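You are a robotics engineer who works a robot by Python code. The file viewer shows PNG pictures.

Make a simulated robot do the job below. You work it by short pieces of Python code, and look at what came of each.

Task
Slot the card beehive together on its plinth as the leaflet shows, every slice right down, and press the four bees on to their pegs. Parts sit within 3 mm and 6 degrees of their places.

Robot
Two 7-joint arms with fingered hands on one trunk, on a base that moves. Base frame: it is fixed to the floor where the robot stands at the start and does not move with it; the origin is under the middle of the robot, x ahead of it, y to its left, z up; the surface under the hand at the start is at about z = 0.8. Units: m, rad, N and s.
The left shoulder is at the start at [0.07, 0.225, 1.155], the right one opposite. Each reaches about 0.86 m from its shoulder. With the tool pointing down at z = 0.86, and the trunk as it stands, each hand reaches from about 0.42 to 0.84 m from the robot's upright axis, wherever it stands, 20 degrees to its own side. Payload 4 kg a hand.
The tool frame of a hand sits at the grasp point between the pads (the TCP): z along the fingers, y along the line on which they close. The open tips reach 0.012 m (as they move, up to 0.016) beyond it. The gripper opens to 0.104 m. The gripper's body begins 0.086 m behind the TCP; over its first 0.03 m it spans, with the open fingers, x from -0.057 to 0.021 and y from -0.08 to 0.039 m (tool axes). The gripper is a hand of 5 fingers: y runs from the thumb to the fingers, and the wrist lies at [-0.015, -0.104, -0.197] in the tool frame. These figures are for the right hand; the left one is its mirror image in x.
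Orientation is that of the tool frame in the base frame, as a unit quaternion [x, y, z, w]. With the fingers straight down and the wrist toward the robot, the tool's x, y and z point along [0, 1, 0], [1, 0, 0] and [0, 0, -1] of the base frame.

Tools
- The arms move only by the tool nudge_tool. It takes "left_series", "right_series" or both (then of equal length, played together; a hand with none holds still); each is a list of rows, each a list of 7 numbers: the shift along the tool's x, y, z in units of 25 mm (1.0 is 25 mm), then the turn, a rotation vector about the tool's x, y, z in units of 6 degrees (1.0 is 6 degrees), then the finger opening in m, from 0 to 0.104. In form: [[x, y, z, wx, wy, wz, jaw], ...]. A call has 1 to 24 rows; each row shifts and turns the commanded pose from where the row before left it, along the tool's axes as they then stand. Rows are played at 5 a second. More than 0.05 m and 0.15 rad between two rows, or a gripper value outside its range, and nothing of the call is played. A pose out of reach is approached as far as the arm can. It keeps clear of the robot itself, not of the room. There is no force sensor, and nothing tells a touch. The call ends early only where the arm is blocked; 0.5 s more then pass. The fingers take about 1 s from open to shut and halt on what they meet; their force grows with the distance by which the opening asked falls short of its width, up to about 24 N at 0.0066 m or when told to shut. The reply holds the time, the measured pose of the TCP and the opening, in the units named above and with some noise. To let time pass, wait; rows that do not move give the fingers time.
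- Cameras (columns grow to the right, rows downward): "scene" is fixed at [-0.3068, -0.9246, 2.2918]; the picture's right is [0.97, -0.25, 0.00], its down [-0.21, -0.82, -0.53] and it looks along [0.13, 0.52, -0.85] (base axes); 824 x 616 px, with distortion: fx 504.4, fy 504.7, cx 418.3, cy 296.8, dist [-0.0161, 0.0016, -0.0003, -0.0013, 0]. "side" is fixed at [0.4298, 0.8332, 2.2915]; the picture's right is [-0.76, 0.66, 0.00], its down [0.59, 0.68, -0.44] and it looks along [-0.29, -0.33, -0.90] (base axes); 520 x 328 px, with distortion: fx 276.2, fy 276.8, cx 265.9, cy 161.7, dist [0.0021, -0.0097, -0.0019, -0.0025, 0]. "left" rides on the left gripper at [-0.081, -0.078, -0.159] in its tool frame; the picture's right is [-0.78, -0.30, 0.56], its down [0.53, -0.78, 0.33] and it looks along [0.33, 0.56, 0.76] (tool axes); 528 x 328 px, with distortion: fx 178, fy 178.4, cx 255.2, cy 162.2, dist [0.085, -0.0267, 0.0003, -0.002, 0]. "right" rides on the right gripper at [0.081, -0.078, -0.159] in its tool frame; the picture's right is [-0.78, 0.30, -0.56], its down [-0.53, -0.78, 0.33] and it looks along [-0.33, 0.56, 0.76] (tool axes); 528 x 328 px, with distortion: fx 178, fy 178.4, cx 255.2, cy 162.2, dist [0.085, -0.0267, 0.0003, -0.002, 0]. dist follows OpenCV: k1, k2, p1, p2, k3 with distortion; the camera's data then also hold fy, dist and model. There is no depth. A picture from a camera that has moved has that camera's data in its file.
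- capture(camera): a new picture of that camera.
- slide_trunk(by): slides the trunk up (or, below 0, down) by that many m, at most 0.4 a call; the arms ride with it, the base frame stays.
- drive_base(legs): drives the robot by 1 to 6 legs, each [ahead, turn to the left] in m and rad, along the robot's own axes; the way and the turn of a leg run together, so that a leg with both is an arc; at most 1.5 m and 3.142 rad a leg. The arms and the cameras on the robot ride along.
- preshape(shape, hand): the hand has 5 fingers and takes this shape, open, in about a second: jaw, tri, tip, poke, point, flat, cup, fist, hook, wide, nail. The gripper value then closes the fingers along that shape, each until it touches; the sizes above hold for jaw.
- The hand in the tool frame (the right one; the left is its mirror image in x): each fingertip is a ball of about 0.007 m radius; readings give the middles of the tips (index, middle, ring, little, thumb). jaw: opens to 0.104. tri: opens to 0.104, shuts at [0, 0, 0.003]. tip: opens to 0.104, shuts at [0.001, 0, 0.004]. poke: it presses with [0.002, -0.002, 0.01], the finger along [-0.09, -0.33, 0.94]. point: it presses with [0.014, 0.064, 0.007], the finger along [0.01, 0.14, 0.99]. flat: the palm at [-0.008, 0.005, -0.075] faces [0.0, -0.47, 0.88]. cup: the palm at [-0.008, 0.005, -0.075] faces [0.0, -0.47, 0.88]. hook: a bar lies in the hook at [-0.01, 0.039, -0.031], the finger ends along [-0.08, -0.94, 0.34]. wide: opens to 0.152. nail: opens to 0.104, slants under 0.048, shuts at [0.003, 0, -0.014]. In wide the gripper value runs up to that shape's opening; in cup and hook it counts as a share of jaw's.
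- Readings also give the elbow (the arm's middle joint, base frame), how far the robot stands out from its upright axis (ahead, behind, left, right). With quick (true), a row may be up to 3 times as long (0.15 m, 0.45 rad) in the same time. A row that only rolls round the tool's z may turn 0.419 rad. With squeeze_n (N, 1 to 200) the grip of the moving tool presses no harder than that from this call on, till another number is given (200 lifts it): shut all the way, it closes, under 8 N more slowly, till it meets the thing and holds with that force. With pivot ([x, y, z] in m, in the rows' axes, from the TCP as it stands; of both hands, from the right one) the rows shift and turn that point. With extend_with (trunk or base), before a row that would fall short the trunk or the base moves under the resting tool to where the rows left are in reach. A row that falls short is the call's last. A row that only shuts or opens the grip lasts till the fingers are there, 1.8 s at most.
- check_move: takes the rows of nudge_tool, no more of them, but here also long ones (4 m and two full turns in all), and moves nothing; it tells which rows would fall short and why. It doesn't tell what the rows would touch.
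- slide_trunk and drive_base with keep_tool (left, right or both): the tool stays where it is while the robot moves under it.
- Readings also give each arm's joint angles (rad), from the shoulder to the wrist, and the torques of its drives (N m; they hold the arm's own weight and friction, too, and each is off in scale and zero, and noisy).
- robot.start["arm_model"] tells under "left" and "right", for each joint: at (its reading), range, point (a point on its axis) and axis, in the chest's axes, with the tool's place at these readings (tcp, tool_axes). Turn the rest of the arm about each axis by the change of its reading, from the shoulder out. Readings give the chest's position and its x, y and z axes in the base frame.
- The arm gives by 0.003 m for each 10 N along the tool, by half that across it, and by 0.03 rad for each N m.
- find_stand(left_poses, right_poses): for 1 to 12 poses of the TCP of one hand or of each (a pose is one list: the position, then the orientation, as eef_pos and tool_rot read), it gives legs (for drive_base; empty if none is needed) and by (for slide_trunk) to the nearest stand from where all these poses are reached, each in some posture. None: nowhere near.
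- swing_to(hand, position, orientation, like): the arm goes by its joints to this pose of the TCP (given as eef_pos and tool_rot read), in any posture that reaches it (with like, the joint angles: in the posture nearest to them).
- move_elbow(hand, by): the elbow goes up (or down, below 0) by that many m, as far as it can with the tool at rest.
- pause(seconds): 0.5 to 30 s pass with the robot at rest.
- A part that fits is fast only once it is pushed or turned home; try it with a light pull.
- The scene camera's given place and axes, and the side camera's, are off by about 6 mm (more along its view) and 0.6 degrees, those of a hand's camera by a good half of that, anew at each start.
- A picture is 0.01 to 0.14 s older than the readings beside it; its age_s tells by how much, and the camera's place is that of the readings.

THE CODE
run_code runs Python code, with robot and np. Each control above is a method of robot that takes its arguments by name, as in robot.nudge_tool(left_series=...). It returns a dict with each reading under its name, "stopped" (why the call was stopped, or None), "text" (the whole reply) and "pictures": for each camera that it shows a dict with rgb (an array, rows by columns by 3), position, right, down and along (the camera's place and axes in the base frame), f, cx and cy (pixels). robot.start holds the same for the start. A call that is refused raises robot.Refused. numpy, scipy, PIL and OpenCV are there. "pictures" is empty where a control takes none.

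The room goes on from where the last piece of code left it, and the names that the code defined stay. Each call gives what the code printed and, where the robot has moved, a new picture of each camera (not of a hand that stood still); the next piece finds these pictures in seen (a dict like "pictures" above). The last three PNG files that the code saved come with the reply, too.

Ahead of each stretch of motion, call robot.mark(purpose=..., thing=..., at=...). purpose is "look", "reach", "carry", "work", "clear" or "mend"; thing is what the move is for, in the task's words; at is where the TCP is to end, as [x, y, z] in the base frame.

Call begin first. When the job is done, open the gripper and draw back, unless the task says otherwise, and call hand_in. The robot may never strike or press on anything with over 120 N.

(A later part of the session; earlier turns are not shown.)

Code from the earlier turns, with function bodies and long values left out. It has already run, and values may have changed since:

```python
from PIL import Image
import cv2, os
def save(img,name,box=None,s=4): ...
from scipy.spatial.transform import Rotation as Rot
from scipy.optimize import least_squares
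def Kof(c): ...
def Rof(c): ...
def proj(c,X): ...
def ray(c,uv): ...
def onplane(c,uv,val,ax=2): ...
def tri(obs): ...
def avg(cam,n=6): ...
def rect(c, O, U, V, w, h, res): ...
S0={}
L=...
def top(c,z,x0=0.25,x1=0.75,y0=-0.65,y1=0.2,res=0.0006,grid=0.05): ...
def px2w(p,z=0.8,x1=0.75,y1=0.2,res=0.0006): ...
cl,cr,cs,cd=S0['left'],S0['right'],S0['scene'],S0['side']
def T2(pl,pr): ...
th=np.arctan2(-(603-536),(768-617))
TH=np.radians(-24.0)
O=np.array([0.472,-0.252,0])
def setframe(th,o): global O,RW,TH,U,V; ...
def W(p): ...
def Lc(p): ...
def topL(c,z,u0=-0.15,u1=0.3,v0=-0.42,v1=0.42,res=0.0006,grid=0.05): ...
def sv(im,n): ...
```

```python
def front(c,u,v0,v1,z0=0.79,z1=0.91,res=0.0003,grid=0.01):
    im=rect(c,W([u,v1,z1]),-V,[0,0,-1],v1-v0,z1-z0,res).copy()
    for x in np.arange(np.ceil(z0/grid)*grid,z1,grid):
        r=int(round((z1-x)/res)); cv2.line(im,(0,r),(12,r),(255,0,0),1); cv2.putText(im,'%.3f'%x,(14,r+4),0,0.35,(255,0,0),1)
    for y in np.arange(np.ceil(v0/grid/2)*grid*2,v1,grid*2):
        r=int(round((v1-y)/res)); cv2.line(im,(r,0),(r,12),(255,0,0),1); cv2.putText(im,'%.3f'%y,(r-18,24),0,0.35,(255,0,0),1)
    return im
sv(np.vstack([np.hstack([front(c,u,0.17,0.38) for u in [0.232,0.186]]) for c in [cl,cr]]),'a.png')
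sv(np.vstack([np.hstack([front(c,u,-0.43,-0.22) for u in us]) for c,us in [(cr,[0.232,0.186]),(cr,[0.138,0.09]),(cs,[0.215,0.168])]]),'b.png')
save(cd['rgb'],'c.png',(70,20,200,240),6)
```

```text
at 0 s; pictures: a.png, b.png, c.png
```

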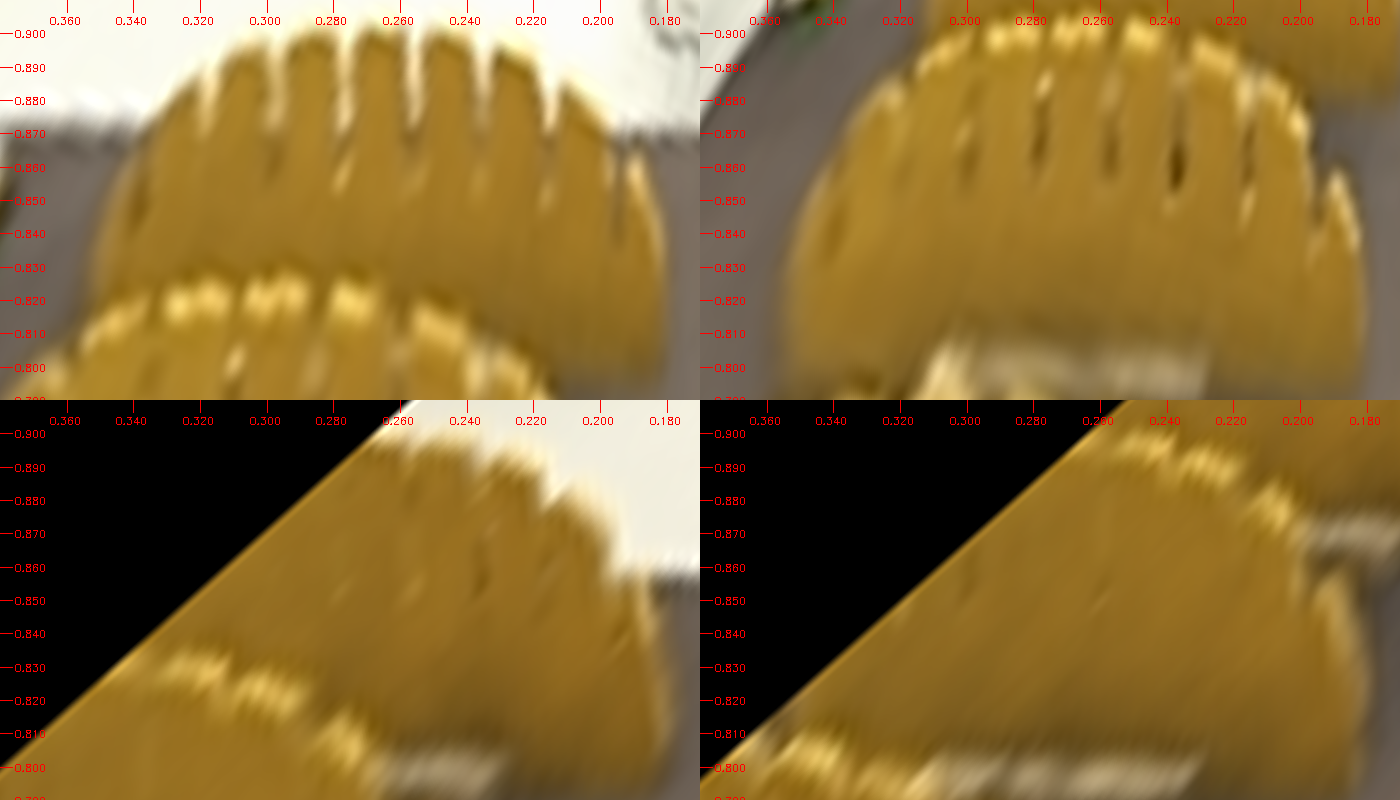

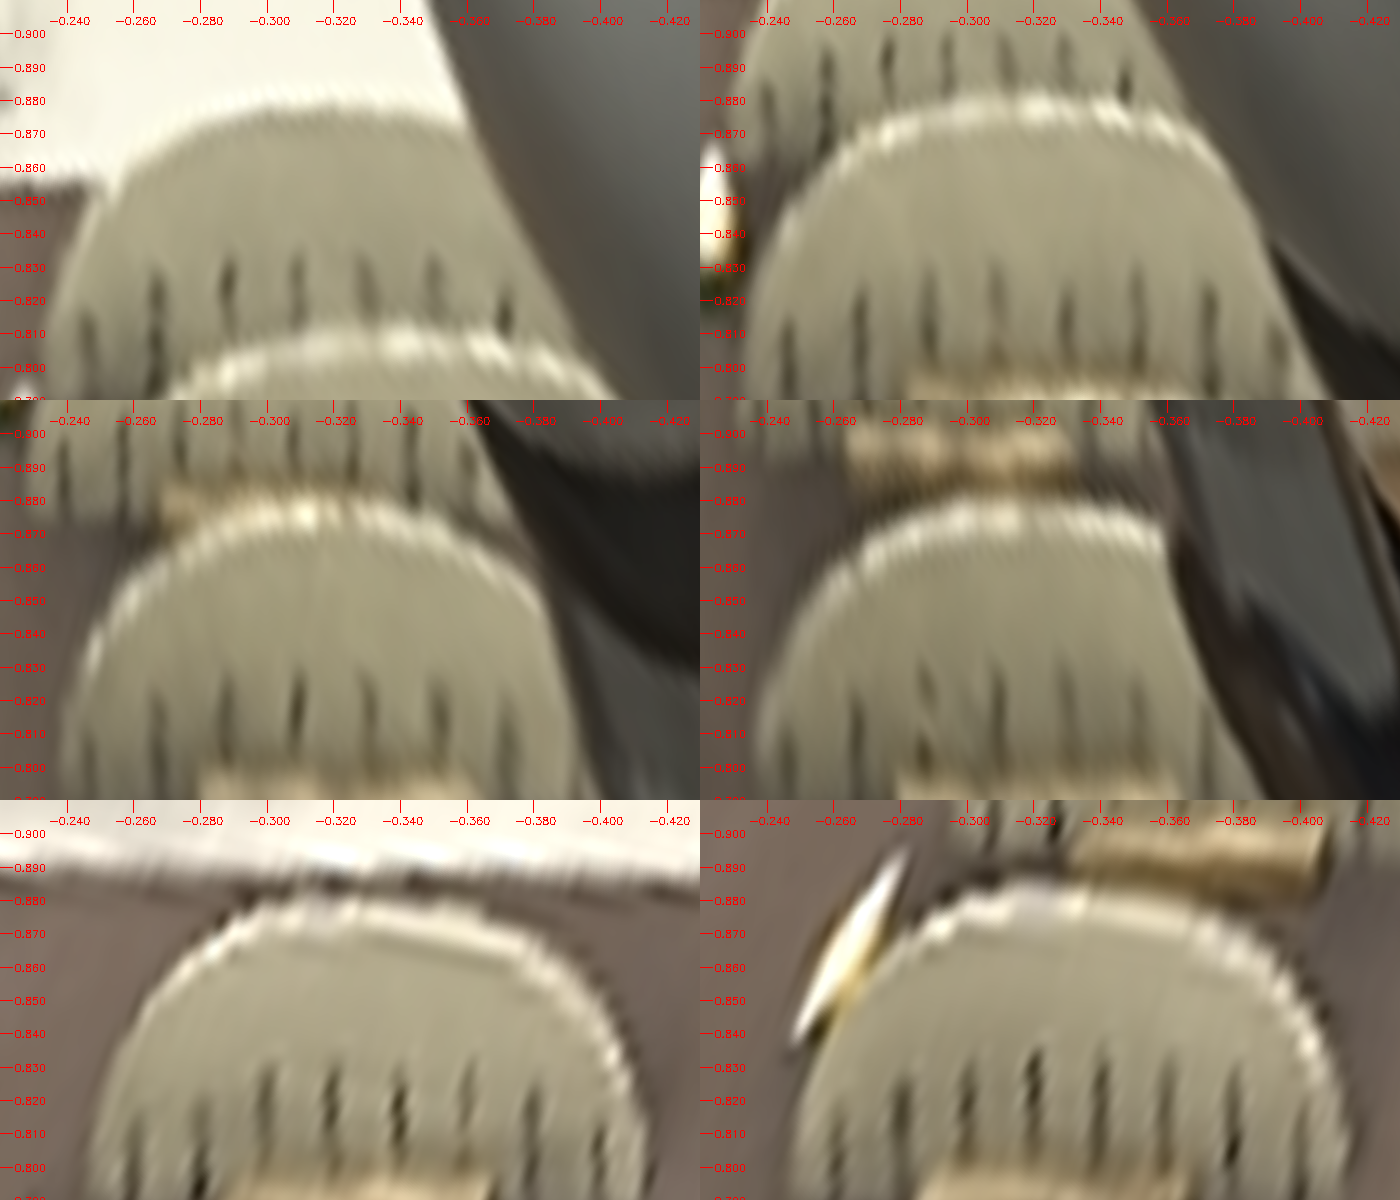

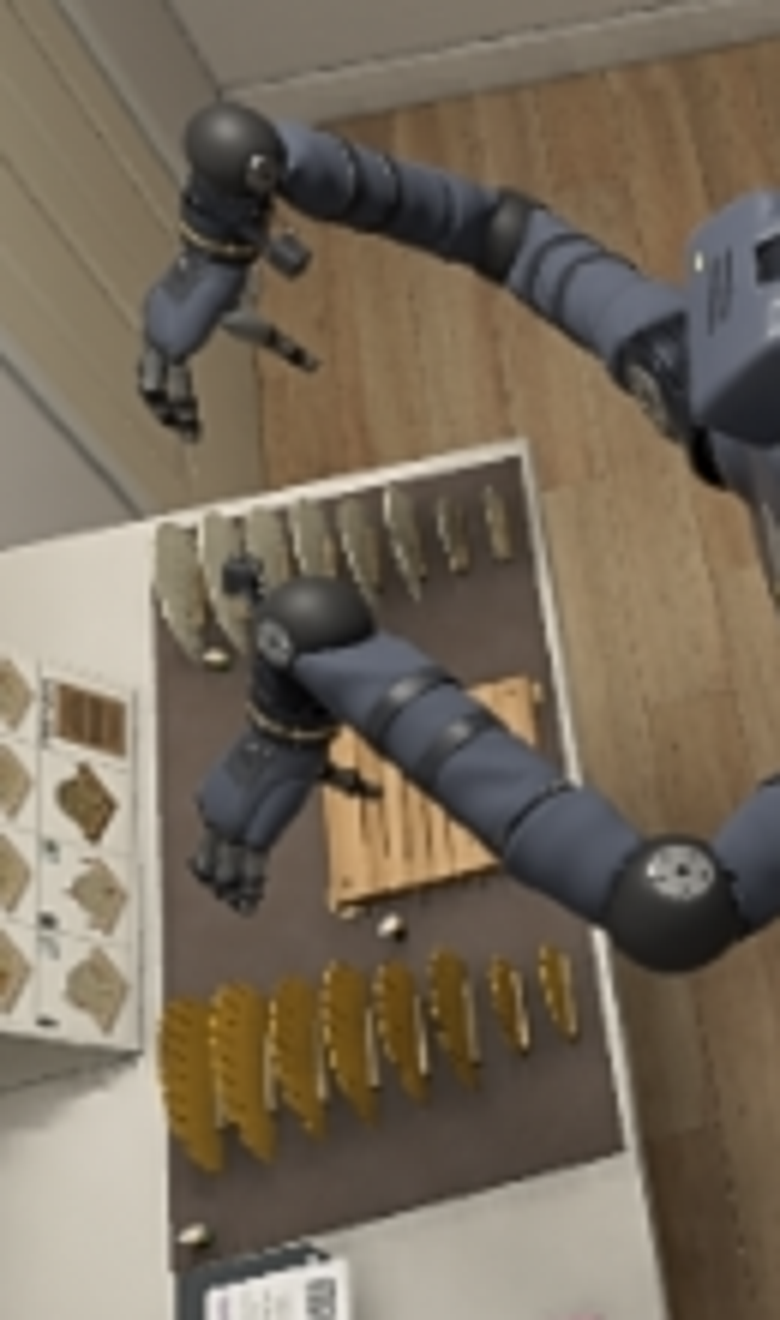

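```python
AM=robot.start['arm_model']
def fk(hand,q,allp=False):
    m=AM[hand]; R=np.eye(3); t=np.zeros(3); pts=[]
    for i in range(7):
        p=np.array(m['point'][i]); a=np.array(m['axis'][i]); a=a/np.linalg.norm(a)
        pts.append(R@p+t)
        Ri=Rot.from_rotvec(a*(q[i]-m['at'][i])).as_matrix()
        t=t+R@(p-Ri@p); R=R@Ri
    T=np.array(m['tool_axes']).T
    return (R@np.array(m['tcp'])+t, R@T, pts) if allp else (R@np.array(m['tcp'])+t, R@T)
def Rtool(yaw=0,tilt=0,roll=0):
    # in table frame: yaw about z (0: tool y along +U), tilt about tool x, roll about tool y
    R0=np.array([[0,1,0],[1,0,0],[0,0,-1.]])
    return Rot.from_euler('z',yaw,degrees=True).as_matrix()@R0@Rot.from_euler('XY',[tilt,roll],degrees=True).as_matrix()
def ik(hand,p,R,q0,n=1):
    lo,hi=np.array(AM[hand]['range']).T; best=None
    for k in range(n):
        qs=np.clip(q0+(np.random.randn(7)*0.6 if k else 0),lo+.06,hi-.06)
        def f(q):
            a,B=fk(hand,q); return np.r_[(a-p)*10,Rot.from_matrix(B@R.T).as_rotvec(),0.003*(q-q0)]
        s=least_squares(f,qs,bounds=(lo+.05,hi-.05))
        e=np.linalg.norm(s.fun[:6])
        if best is None or e<best[0]-1e-3: best=(e,s.x)
    return best
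chest=Lc([0,0,1.155]); print(chest)
np.set_printoptions(precision=4,suppress=True,linewidth=160)
for hand,p,yaw in [('left',[.234,.266,.895],0),('left',[-.1,.266,.85],0),('left',[.072,0,.86],0),('left',[-.072,0,.86],0),('left',[-.072,0,.96],0),('left',[.245,.41,.81],0),('right',[.234,-.32,.87],0),('right',[-.1,-.32,.84],0),('right',[0,0.072,.87],90),('right',[0,-0.072,.87],90),('right',[0,0.01,1.0],90),('right',[0.2,-0.22,.81],0)]:
    e,q=ik(hand,np.array(p)-chest,Rtool(yaw),np.array(AM[hand]['at']),2)
    print(hand,p,yaw,round(e,4),q.round(2),(fk(hand,q,True)[2][3]+chest).round(2))
def qof(R): return Rot.from_matrix(R).as_quat()
lp=[list(W(p))+list(qof(RW@Rtool(0))) for p in [[.234,.266,.895],[-.1,.266,.85],[-.072,0,.86],[.072,0,.96],[.245,.41,.815]]]
rp=[list(W(p))+list(qof(RW@Rtool(y))) for p,y in [([.234,-.32,.87],0),([-.1,-.32,.84],0),([0,.072,.87],90),([0,-.072,.87],90),([0,0,1.0],90)]]
print(robot.find_stand(left_poses=lp,right_poses=rp)['text'])
```

```text
[-0.53369109  0.03823376  1.155     ]
left [0.234, 0.266, 0.895] 0 0.0 [ 1.45  0.45 -1.54  0.87 -1.96  0.91 -2.6 ] [-0.16  0.39  1.12]
left [-0.1, 0.266, 0.85] 0 0.0 [ 1.4   1.17 -1.82  2.36 -2.57  1.19 -1.69] [-0.32  0.56  1.13]
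left [0.072, 0, 0.86] 0 0.0 [ 1.46  0.17 -1.73  1.44 -2.31  1.25 -1.69] [-0.14  0.3   1.12]
left [-0.072, 0, 0.86] 0 0.0 [ 1.45  0.23 -1.77  1.95 -2.4   1.55 -1.33] [-0.14  0.32  1.11]
left [-0.072, 0, 0.96] 0 0.0 [ 1.64  0.24 -1.62  2.   -2.16  1.63 -1.39] [-0.14  0.32  1.18]
left [0.245, 0.41, 0.81] 0 0.0916 [ 1.37  0.49 -1.77  0.54 -1.57  0.58 -2.95] [-0.17  0.4   1.09]
right [0.234, -0.32, 0.87] 0 0.0 [ 1.1   0.35 -0.28  0.67  0.48 -1.1  -0.12] [-0.18 -0.29  1.03]
right [-0.1, -0.32, 0.84] 0 0.0 [-0.16  0.81  0.17  2.22  0.69 -1.36  0.36] [-0.48 -0.43  0.93]
right [0, 0.072, 0.87] 90 0.0 [ 0.8   0.06 -0.58  1.42  1.01 -1.63 -0.78] [-0.22 -0.19  0.94]
right [0, -0.072, 0.87] 90 0.0 [ 0.72  0.32 -0.41  1.54  1.17 -1.74 -0.93] [-0.24 -0.28  0.93]
right [0, 0.01, 1.0] 90 0.0 [ 1.    0.14 -0.46  1.53  1.19 -1.87 -0.64] [-0.18 -0.23  0.99]
right [0.2, -0.22, 0.81] 0 0.0 [ 0.86  0.27 -0.35  1.    0.36 -1.14  0.15] [-0.21 -0.27  0.96]
legs: [[0.0, -0.464], [0.1677, 0.0], [0.0, 0.202]]
by: 0.1
at 0 s; pictures: scene, side
```

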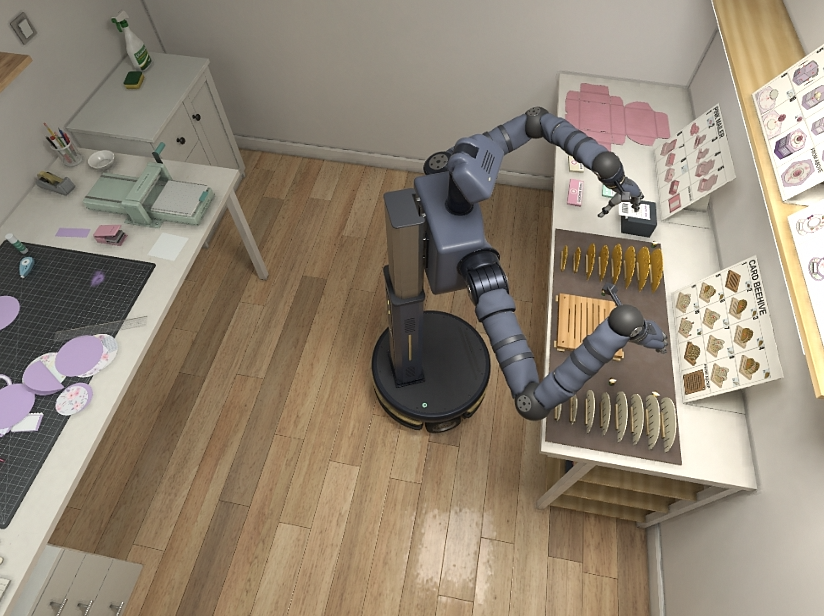

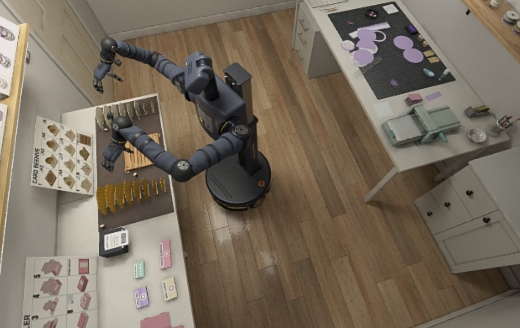

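```python
def ikm(hand,p,R,q0):
    lo,hi=np.array(AM[hand]['range']).T
    def f(q):
        a,B=fk(hand,q); z=(q-(lo+hi)/2)/((hi-lo)/2)
        return np.r_[(a-p)*10,Rot.from_matrix(B@R.T).as_rotvec(),0.01*z**5,0.001*(q-q0)]
    s=least_squares(f,np.clip(q0,lo+.02,hi-.02),bounds=(lo+.01,hi-.01),max_nfev=40)
    return np.linalg.norm(s.fun[:6]),s.x,np.minimum(s.x-lo,hi-s.x)
tests=[('left',[.234,.266,.895],0),('left',[.234,.266,.93],0),('left',[-.1,.266,.85],0),('left',[-.1,.266,.95],0),('left',[-.072,0,.86],0),('left',[-.072,0,.96],0),('left',[.245,.41,.81],25),('right',[.234,-.32,.87],0),('right',[-.1,-.32,.84],0),('right',[-.1,-.32,.95],0),('right',[0,0.072,.87],90),('right',[0,-0.072,.95],90),('right',[0,0.01,1.0],90)]
for du,dz in [(0,0),(0.03,0),(0.03,0.06),(0.05,0.06)]:
    print(du,dz)
    for hand,p,yaw in tests:
        e,q,m=ikm(hand,np.array(p)-chest-[du,0,dz],Rtool(yaw),np.array(AM[hand]['at']))
        print('  ',hand,p,yaw,round(e,3),q.round(2),m.min().round(2),m.argmin())
```

```text
0 0
   left [0.234, 0.266, 0.895] 0 0.0 [ 1.54  0.45 -1.76  0.87 -1.8   0.83 -2.56] 0.44 6
   left [0.234, 0.266, 0.93] 0 0.0 [ 1.59  0.46 -1.74  0.9  -1.79  0.89 -2.58] 0.42 6
   left [-0.1, 0.266, 0.85] 0 0.0 [ 1.22  1.18 -1.61  2.36 -2.57  1.23 -1.76] 0.15 3
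   left [-0.1, 0.266, 0.95] 0 0.0 [ 1.64  1.21 -1.68  2.43 -2.21  1.33 -1.83] 0.08 3
   left [-0.072, 0, 0.86] 0 0.0 [ 1.66  0.16 -1.97  1.95 -2.28  1.38 -1.17] 0.56 3
   left [-0.072, 0, 0.96] 0 0.0 [ 1.9   0.2  -1.87  2.   -2.01  1.39 -1.25] 0.51 3
   left [0.245, 0.41, 0.81] 25 0.0 [ 1.36  0.36 -1.7   0.38 -1.84  0.75 -2.48] 0.34 3
   right [0.234, -0.32, 0.87] 0 0.0 [ 1.18  0.47 -0.72  0.67  0.83 -1.01  0.01] 0.63 3
   right [-0.1, -0.32, 0.84] 0 0.0 [-0.21  1.01  0.09  2.22  0.73 -1.22  0.53] 0.29 3
   right [-0.1, -0.32, 0.95] 0 0.0 [-0.11  1.33  0.22  2.3   1.05 -1.3   0.68] 0.22 3
   right [0, 0.072, 0.87] 90 0.0 [ 1.08  0.31 -1.1   1.42  1.44 -1.25 -0.65] 0.71 1
   right [0, -0.072, 0.95] 90 0.0 [ 1.19  0.66 -1.03  1.58  1.71 -1.38 -0.75] 0.62 5
   right [0, 0.01, 1.0] 90 0.0 [ 1.37  0.49 -1.15  1.53  1.73 -1.35 -0.59] 0.66 5
0.03 0
   left [0.234, 0.266, 0.895] 0 0.0 [ 1.56  0.55 -1.77  1.1  -1.9   0.85 -2.41] 0.59 6
   left [0.234, 0.266, 0.93] 0 0.0 [ 1.62  0.56 -1.76  1.11 -1.87  0.91 -2.44] 0.57 6
   left [-0.1, 0.266, 0.85] 0 0.001 [ 1.34  1.21 -1.79  2.45 -2.63  1.24 -1.67] 0.06 3
   left [-0.1, 0.266, 0.95] 0 0.042 [ 1.86  1.23 -1.9   2.5  -2.16  1.3  -1.77] 0.01 3
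   left [-0.072, 0, 0.86] 0 0.0 [ 1.68  0.14 -1.99  2.03 -2.27  1.43 -1.08] 0.48 3
   left [-0.072, 0, 0.96] 0 0.0 [ 1.95  0.17 -1.89  2.08 -1.98  1.4  -1.15] 0.43 3
   left [0.245, 0.41, 0.81] 25 0.0 [ 1.39  0.56 -1.76  0.78 -2.01  0.8  -2.2 ] 0.74 3
   right [0.234, -0.32, 0.87] 0 0.0 [ 1.02  0.52 -0.55  0.94  0.7  -1.14  0.07] 0.87 5
   right [-0.1, -0.32, 0.84] 0 0.0 [-0.37  0.98  0.24  2.3   0.72 -1.22  0.51] 0.21 3
   right [-0.1, -0.32, 0.95] 0 0.0 [-0.25  1.17  0.43  2.39  1.03 -1.42  0.6 ] 0.13 3
   right [0, 0.072, 0.87] 90 0.0 [ 1.05  0.35 -1.11  1.56  1.4  -1.25 -0.55] 0.76 1
   right [0, -0.072, 0.95] 90 0.0 [ 1.15  0.72 -1.01  1.72  1.7  -1.37 -0.68] 0.63 5
   right [0, 0.01, 1.0] 90 0.0 [ 1.35  0.54 -1.14  1.67  1.72 -1.33 -0.5 ] 0.68 5
0.03 0.06
   left [0.234, 0.266, 0.895] 0 0.0 [ 1.46  0.52 -1.8   1.03 -1.95  0.75 -2.38] 0.62 6
   left [0.234, 0.266, 0.93] 0 0.0 [ 1.52  0.54 -1.78  1.07 -1.93  0.81 -2.4 ] 0.6 6
   left [-0.1, 0.266, 0.85] 0 0.0 [ 0.83  1.17 -1.45  2.35 -2.82  1.21 -1.74] 0.04 4
   left [-0.1, 0.266, 0.95] 0 0.0 [ 1.29  1.24 -1.58  2.5  -2.48  1.32 -1.76] 0.01 3
   left [-0.072, 0, 0.86] 0 0.0 [ 1.54  0.12 -2.06  1.96 -2.42  1.41 -1.05] 0.44 4
   left [-0.072, 0, 0.96] 0 0.0 [ 1.79  0.15 -1.95  2.07 -2.16  1.42 -1.09] 0.45 3
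   left [0.245, 0.41, 0.81] 25 0.0 [ 1.28  0.46 -1.76  0.58 -1.98  0.68 -2.26] 0.54 3
   right [0.234, -0.32, 0.87] 0 0.0 [ 0.96  0.48 -0.54  0.84  0.69 -1.    0.03] 0.8 3
   right [-0.1, -0.32, 0.84] 0 0.0 [-0.37  0.77  0.17  2.2   0.59 -1.16  0.35] 0.31 3
   right [-0.1, -0.32, 0.95] 0 0.0 [-0.31  1.03  0.33  2.36  0.85 -1.34  0.53] 0.15 3
   right [0, 0.072, 0.87] 90 0.0 [ 0.89  0.31 -1.04  1.49  1.28 -1.23 -0.66] 0.71 1
   right [0, -0.072, 0.95] 90 0.0 [ 1.02  0.7  -1.    1.69  1.61 -1.31 -0.75] 0.7 5
   right [0, 0.01, 1.0] 90 0.0 [ 1.2   0.54 -1.11  1.67  1.6  -1.3  -0.55] 0.71 5
0.05 0.06
   left [0.234, 0.266, 0.895] 0 0.0 [ 1.47  0.58 -1.8   1.16 -2.03  0.78 -2.29] 0.71 6
   left [0.234, 0.266, 0.93] 0 0.0 [ 1.53  0.6  -1.78  1.2  -1.99  0.84 -2.31] 0.69 6
   left [-0.1, 0.266, 0.85] 0 0.01 [ 0.65  1.18 -1.29  2.4  -2.85  1.24 -1.78] 0.01 4
   left [-0.1, 0.266, 0.95] 0 0.095 [ 1.76  1.23 -2.05  2.5  -2.36  1.21 -1.69] 0.01 3
   left [-0.072, 0, 0.86] 0 0.0 [ 1.54  0.09 -2.08  2.01 -2.42  1.44 -0.99] 0.44 4
   left [-0.072, 0, 0.96] 0 0.0 [ 1.79  0.13 -1.94  2.12 -2.16  1.46 -1.04] 0.39 3
   left [0.245, 0.41, 0.81] 25 0.0 [ 1.3   0.57 -1.79  0.79 -2.08  0.71 -2.1 ] 0.75 3
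   right [0.234, -0.32, 0.87] 0 0.0 [ 0.87  0.52 -0.48  0.99  0.65 -1.06  0.07] 0.92 1
   right [-0.1, -0.32, 0.84] 0 0.0 [-0.42  0.64  0.27  2.25  0.58 -1.21  0.23] 0.26 3
   right [-0.1, -0.32, 0.95] 0 0.0 [-0.38  0.94  0.42  2.41  0.84 -1.4   0.46] 0.1 3
   right [0, 0.072, 0.87] 90 0.0 [ 0.88  0.35 -1.07  1.58  1.27 -1.22 -0.6 ] 0.75 1
   right [0, -0.072, 0.95] 90 0.0 [ 0.94  0.71 -0.92  1.78  1.56 -1.35 -0.71] 0.66 5
   right [0, 0.01, 1.0] 90 0.0 [ 1.18  0.56 -1.11  1.76  1.58 -1.29 -0.49] 0.72 5
at 0 s; pictures: none, as the robot has not moved
```

```python
LOG=[]
def show(r,hands=('left','right')):
    print('t',r['time_s'],'stopped',r['stopped'])
    for h in hands:
        p=Lc(r[h+'_eef_pos']); R=RW.T@Rot.from_quat(r[h+'_tool_rot']).as_matrix()
        yaw=np.degrees(np.arctan2(R[1,1],R[0,1])); e=Rot.from_matrix(Rtool(yaw).T@R).as_euler('XYZ',degrees=True)
        print(h,p,'yaw %.2f tilt %.2f roll %.2f'%(yaw,e[0],e[1]),'gap',r[h+'_finger_gap'],'q',np.round(r[h+'_joint angles'],2),'tq',r[h+'_joint torques'])
robot.mark(purpose='reach',thing='yellow slices of the beehive',at=[0.49,-0.27,1.14])
r=robot.drive_base(legs=[[0,-0.419]]); LAST=r
print(r['text']); show(r)
S1={cam:avg(cam,6)[0] for cam in ['scene','side','left','right']}
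```

```text
time_s: 1.8
left_eef_pos: [0.4906, -0.2707, 1.1406]
left_tool_rot: [0.838, 0.545, 0.0, 0.0]
left_finger_gap: 0.1037
left_shape: jaw
left_fingertips: [[-0.0062, 0.0582, 0.0032], [0.0111, 0.0586, 0.004], [0.0283, 0.0602, -0.0006], [0.043, 0.0572, -0.0188], [0.0001, -0.0596, 0.0018]]
left_joint angles: [1.906, 0.161, -1.428, 1.489, -1.885, 1.634, -1.845]
left_joint torques: [15.51, 1.65, 6.81, 0.18, -0.95, -0.57, 0.03]
left_elbow: [0.451, 0.0832, 1.2662]
right_eef_pos: [0.1574, -0.5973, 1.1377]
right_tool_rot: [0.838, 0.545, 0.001, 0.0]
right_finger_gap: 0.1034
right_shape: jaw
right_fingertips: [[0.0057, 0.0584, 0.0034], [-0.0112, 0.059, 0.0037], [-0.0276, 0.0589, -0.0004], [-0.0439, 0.0569, -0.019], [-0.0003, -0.0593, 0.0022]]
right_joint angles: [0.147, 1.33, 0.726, 1.963, 1.454, -1.847, 0.237]
right_joint torques: [7.38, 14.58, 3.06, -0.28, -0.18, 0.6, 0.01]
right_elbow: [-0.1357, -0.538, 1.0916]
trunk travel left (down, up): [-0.65, 0.29]
robot x, y, heading: [0.0029, -0.0032, -0.418]
stands out: [0.635, 0.27, 0.323, 0.613]
chest position: [0.0016, 0.0013, 1.1559]
chest axes: [[0.9141, -0.4055, -0.0004], [0.4055, 0.9141, -0.0005], [0.0006, 0.0003, 1.0]]
t 1.8 stopped None
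left [ 0.0246 -0.0095  1.1406] yaw 0.08 tilt -0.00 roll 0.00 gap 0.1037 q [ 1.91  0.16 -1.43  1.49 -1.88  1.63 -1.84] tq [15.51, 1.65, 6.81, 0.18, -0.95, -0.57, 0.03]
right [-0.147  -0.4434  1.1377] yaw 0.08 tilt -0.06 roll 0.10 gap 0.1034 q [ 0.15  1.33  0.73  1.96  1.45 -1.85  0.24] tq [7.38, 14.58, 3.06, -0.28, -0.18, 0.6, 0.01]
at 2 s; pictures: scene, right, left, side
```

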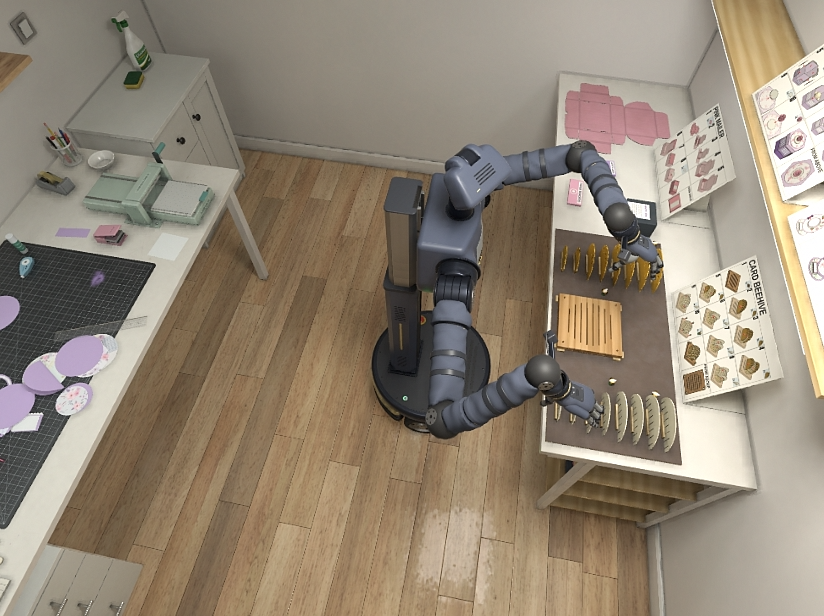

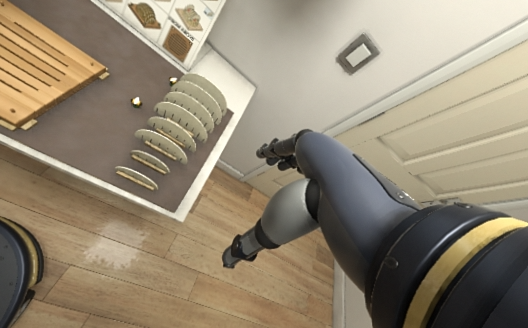

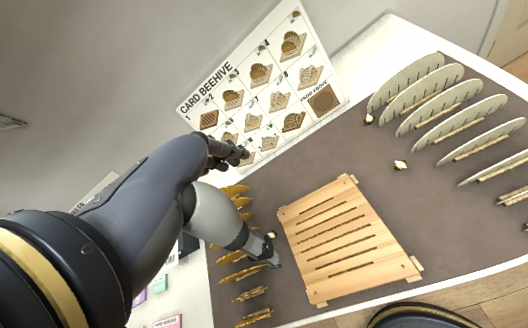

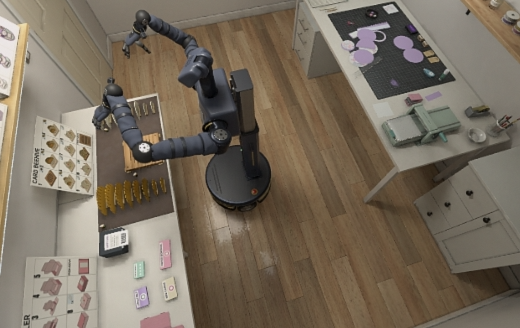

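```python
def tp(c,z=0.817,h=0.13,res=0.0004): return topL(c,z,-h,h,-h,h,res,0.02)
sv(np.vstack([np.hstack([tp(S0['left']),tp(S0['right'])]),np.hstack([tp(S1['left']),tp(S1['right'])])]),'a.png')
sv(topL(S1['left'],0.8),'b.png');sv(topL(S1['right'],0.8,v0=-0.5,v1=0.2),'c.png')
for h in ['left','right']:
  for rr,SS in [(robot.start,S0),(r,S1)]:
    Rt=Rot.from_quat(rr[h+'_tool_rot']).as_matrix(); c=SS[h]
    print(h,Rt.T@(c['position']-rr[h+'_eef_pos']),(Rof(c)@Rt).ravel())
```

```text
left [-0.0814 -0.0783 -0.1572] [-0.7769 -0.2935  0.557   0.5324 -0.7785  0.3323  0.3361  0.5547  0.7611]
left [-0.0815 -0.0785 -0.1584] [-0.7772 -0.2954  0.5557  0.5332 -0.7781  0.3321  0.3342  0.5544  0.7622]
right [ 0.0806 -0.078  -0.1595] [-0.7772  0.2968 -0.5549 -0.5346 -0.7766  0.3333 -0.332   0.5557  0.7622]
right [ 0.0815 -0.0789 -0.1592] [-0.7765  0.2965 -0.556  -0.5345 -0.7771  0.3321 -0.3336  0.5551  0.7619]
at 2 s; pictures: a.png, b.png, c.png
```

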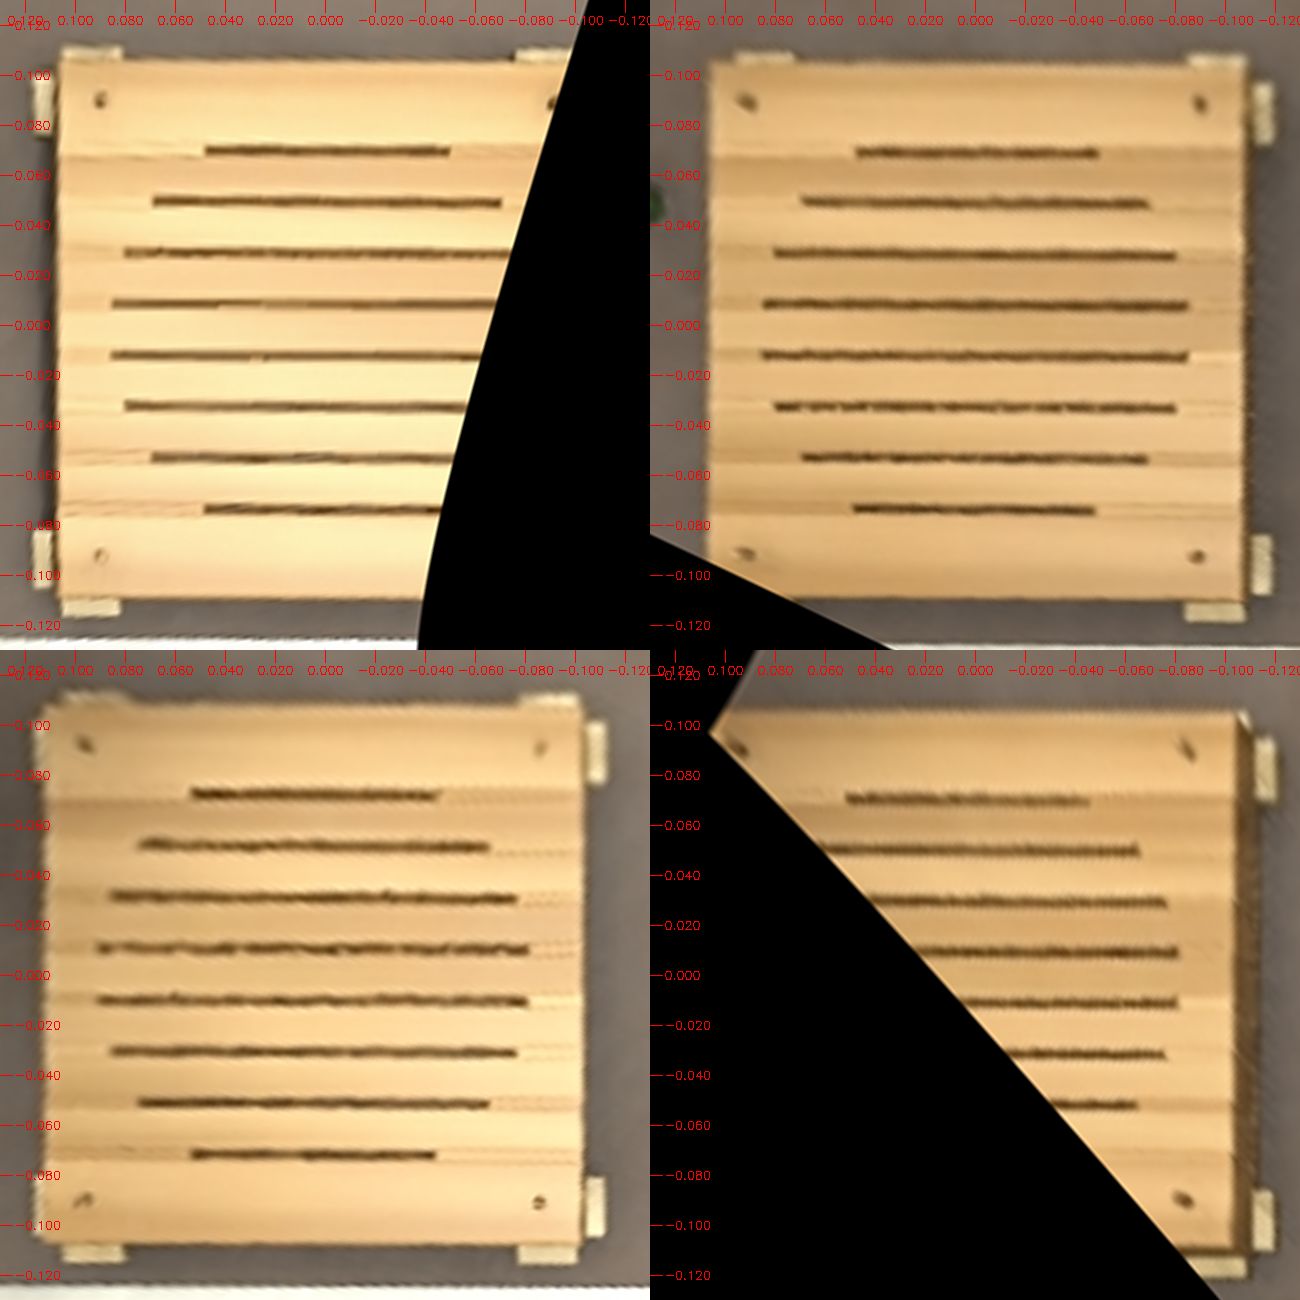

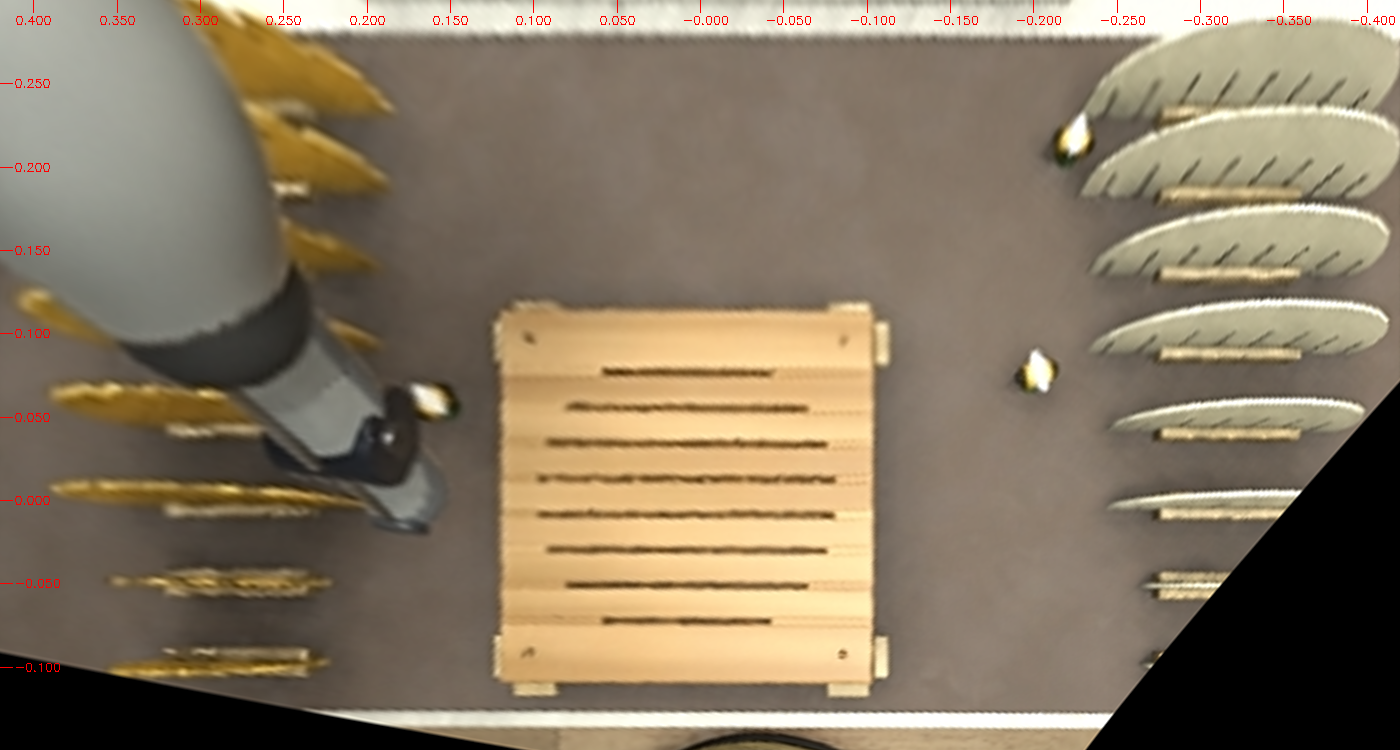

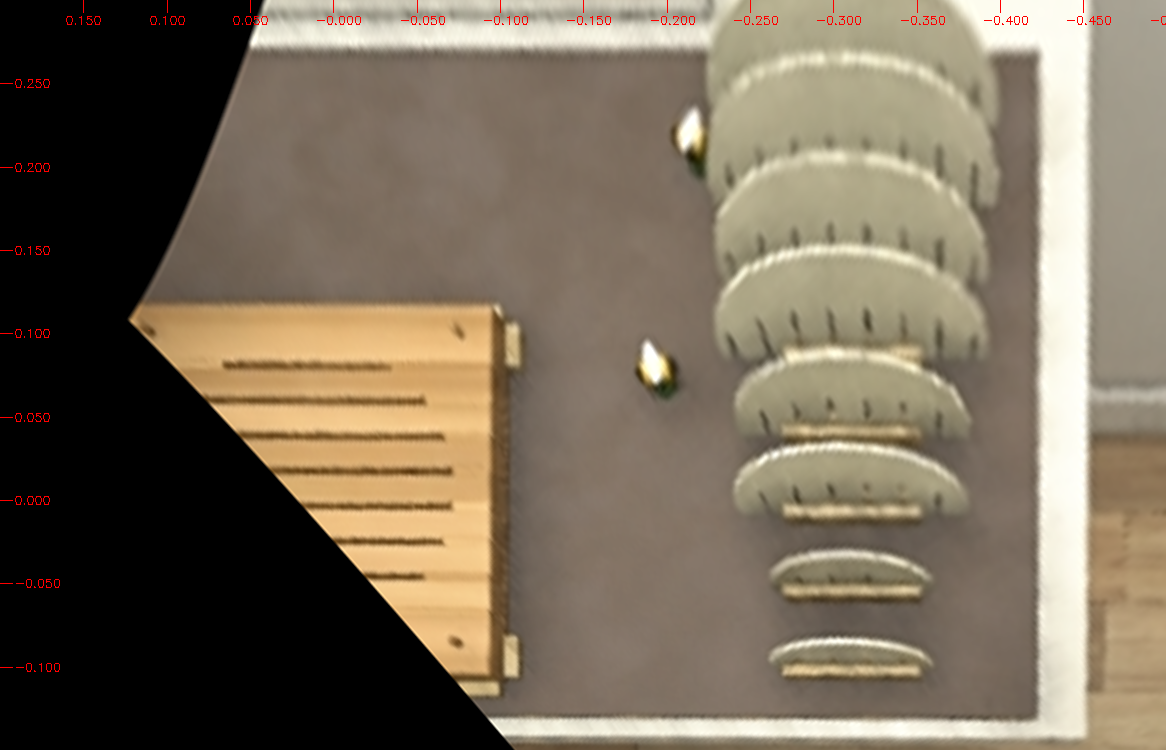

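```python
for h in ['left','right']: print(S0[h]['position'],S1[h]['position'],S0[h]['along'],S1[h]['along'], repr(S1[h]['position'][0]))
robot.mark(purpose='reach',thing='largest yellow slice',at=list(W([0.234,0.268,0.89])))
r=robot.preshape(shape='tri',hand='left'); LAST=r
print(r['text'])
c=avg('left',4)[0]; print(c['position'],c['along'],c['right'],S1['left']['right'])
save(c['rgb'],'a.png',(100,90,330,300),5)
```

```text
[ 0.479  -0.1309  1.2987] [ 0.3858 -0.3134  1.299 ] [ 0.5552  0.3353 -0.7611] [ 0.6423  0.0807 -0.7622] np.float64(0.3858)
[ 0.3075 -0.402   1.298 ] [ 0.1181 -0.491   1.297 ] [ 0.5552 -0.3328 -0.7623] [ 0.3734 -0.5292 -0.7619] np.float64(0.1181)
time_s: 2.7
left_eef_pos: [0.4901, -0.271, 1.1406]
left_tool_rot: [0.838, 0.546, 0.0, 0.0]
left_finger_gap: 0.1023
left_shape: tri
left_fingertips: [[-0.009, 0.0578, 0.0024], [0.0091, 0.0589, 0.0039], [0.0247, -0.0078, -0.0511], [0.0369, -0.0086, -0.0538], [0.0001, -0.0596, 0.0018]]
left_joint angles: [1.906, 0.161, -1.428, 1.489, -1.885, 1.634, -1.845]
left_joint torques: [16.31, 1.26, 6.27, -0.43, -0.95, -0.4, -0.15]
left_elbow: [0.451, 0.0832, 1.2662]
right_eef_pos: [0.1571, -0.5978, 1.1374]
right_tool_rot: [0.838, 0.545, 0.001, 0.0]
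right_finger_gap: 0.1034
right_shape: jaw
right_fingertips: [[0.0057, 0.0584, 0.0034], [-0.0112, 0.059, 0.0037], [-0.0276, 0.0589, -0.0004], [-0.0439, 0.0569, -0.019], [-0.0003, -0.0593, 0.0022]]
right_joint angles: [0.147, 1.33, 0.726, 1.963, 1.454, -1.848, 0.237]
right_joint torques: [8.67, 14.14, 3.36, -0.07, -0.19, 0.69, 0.05]
right_elbow: [-0.1357, -0.538, 1.0916]
trunk travel left (down, up): [-0.65, 0.29]
robot x, y, heading: [0.0029, -0.0032, -0.418]
stands out: [0.634, 0.27, 0.322, 0.614]
chest position: [0.001, 0.0007, 1.1559]
chest axes: [[0.9144, -0.4048, -0.0001], [0.4048, 0.9144, 0.0002], [0.0, -0.0002, 1.0]]
[ 0.3838 -0.3142  1.2993] [ 0.6438  0.081  -0.7609] [-0.5847 -0.5893 -0.5575] [-0.5852 -0.5906 -0.5557]
at 3 s; pictures: scene, side, a.png
```

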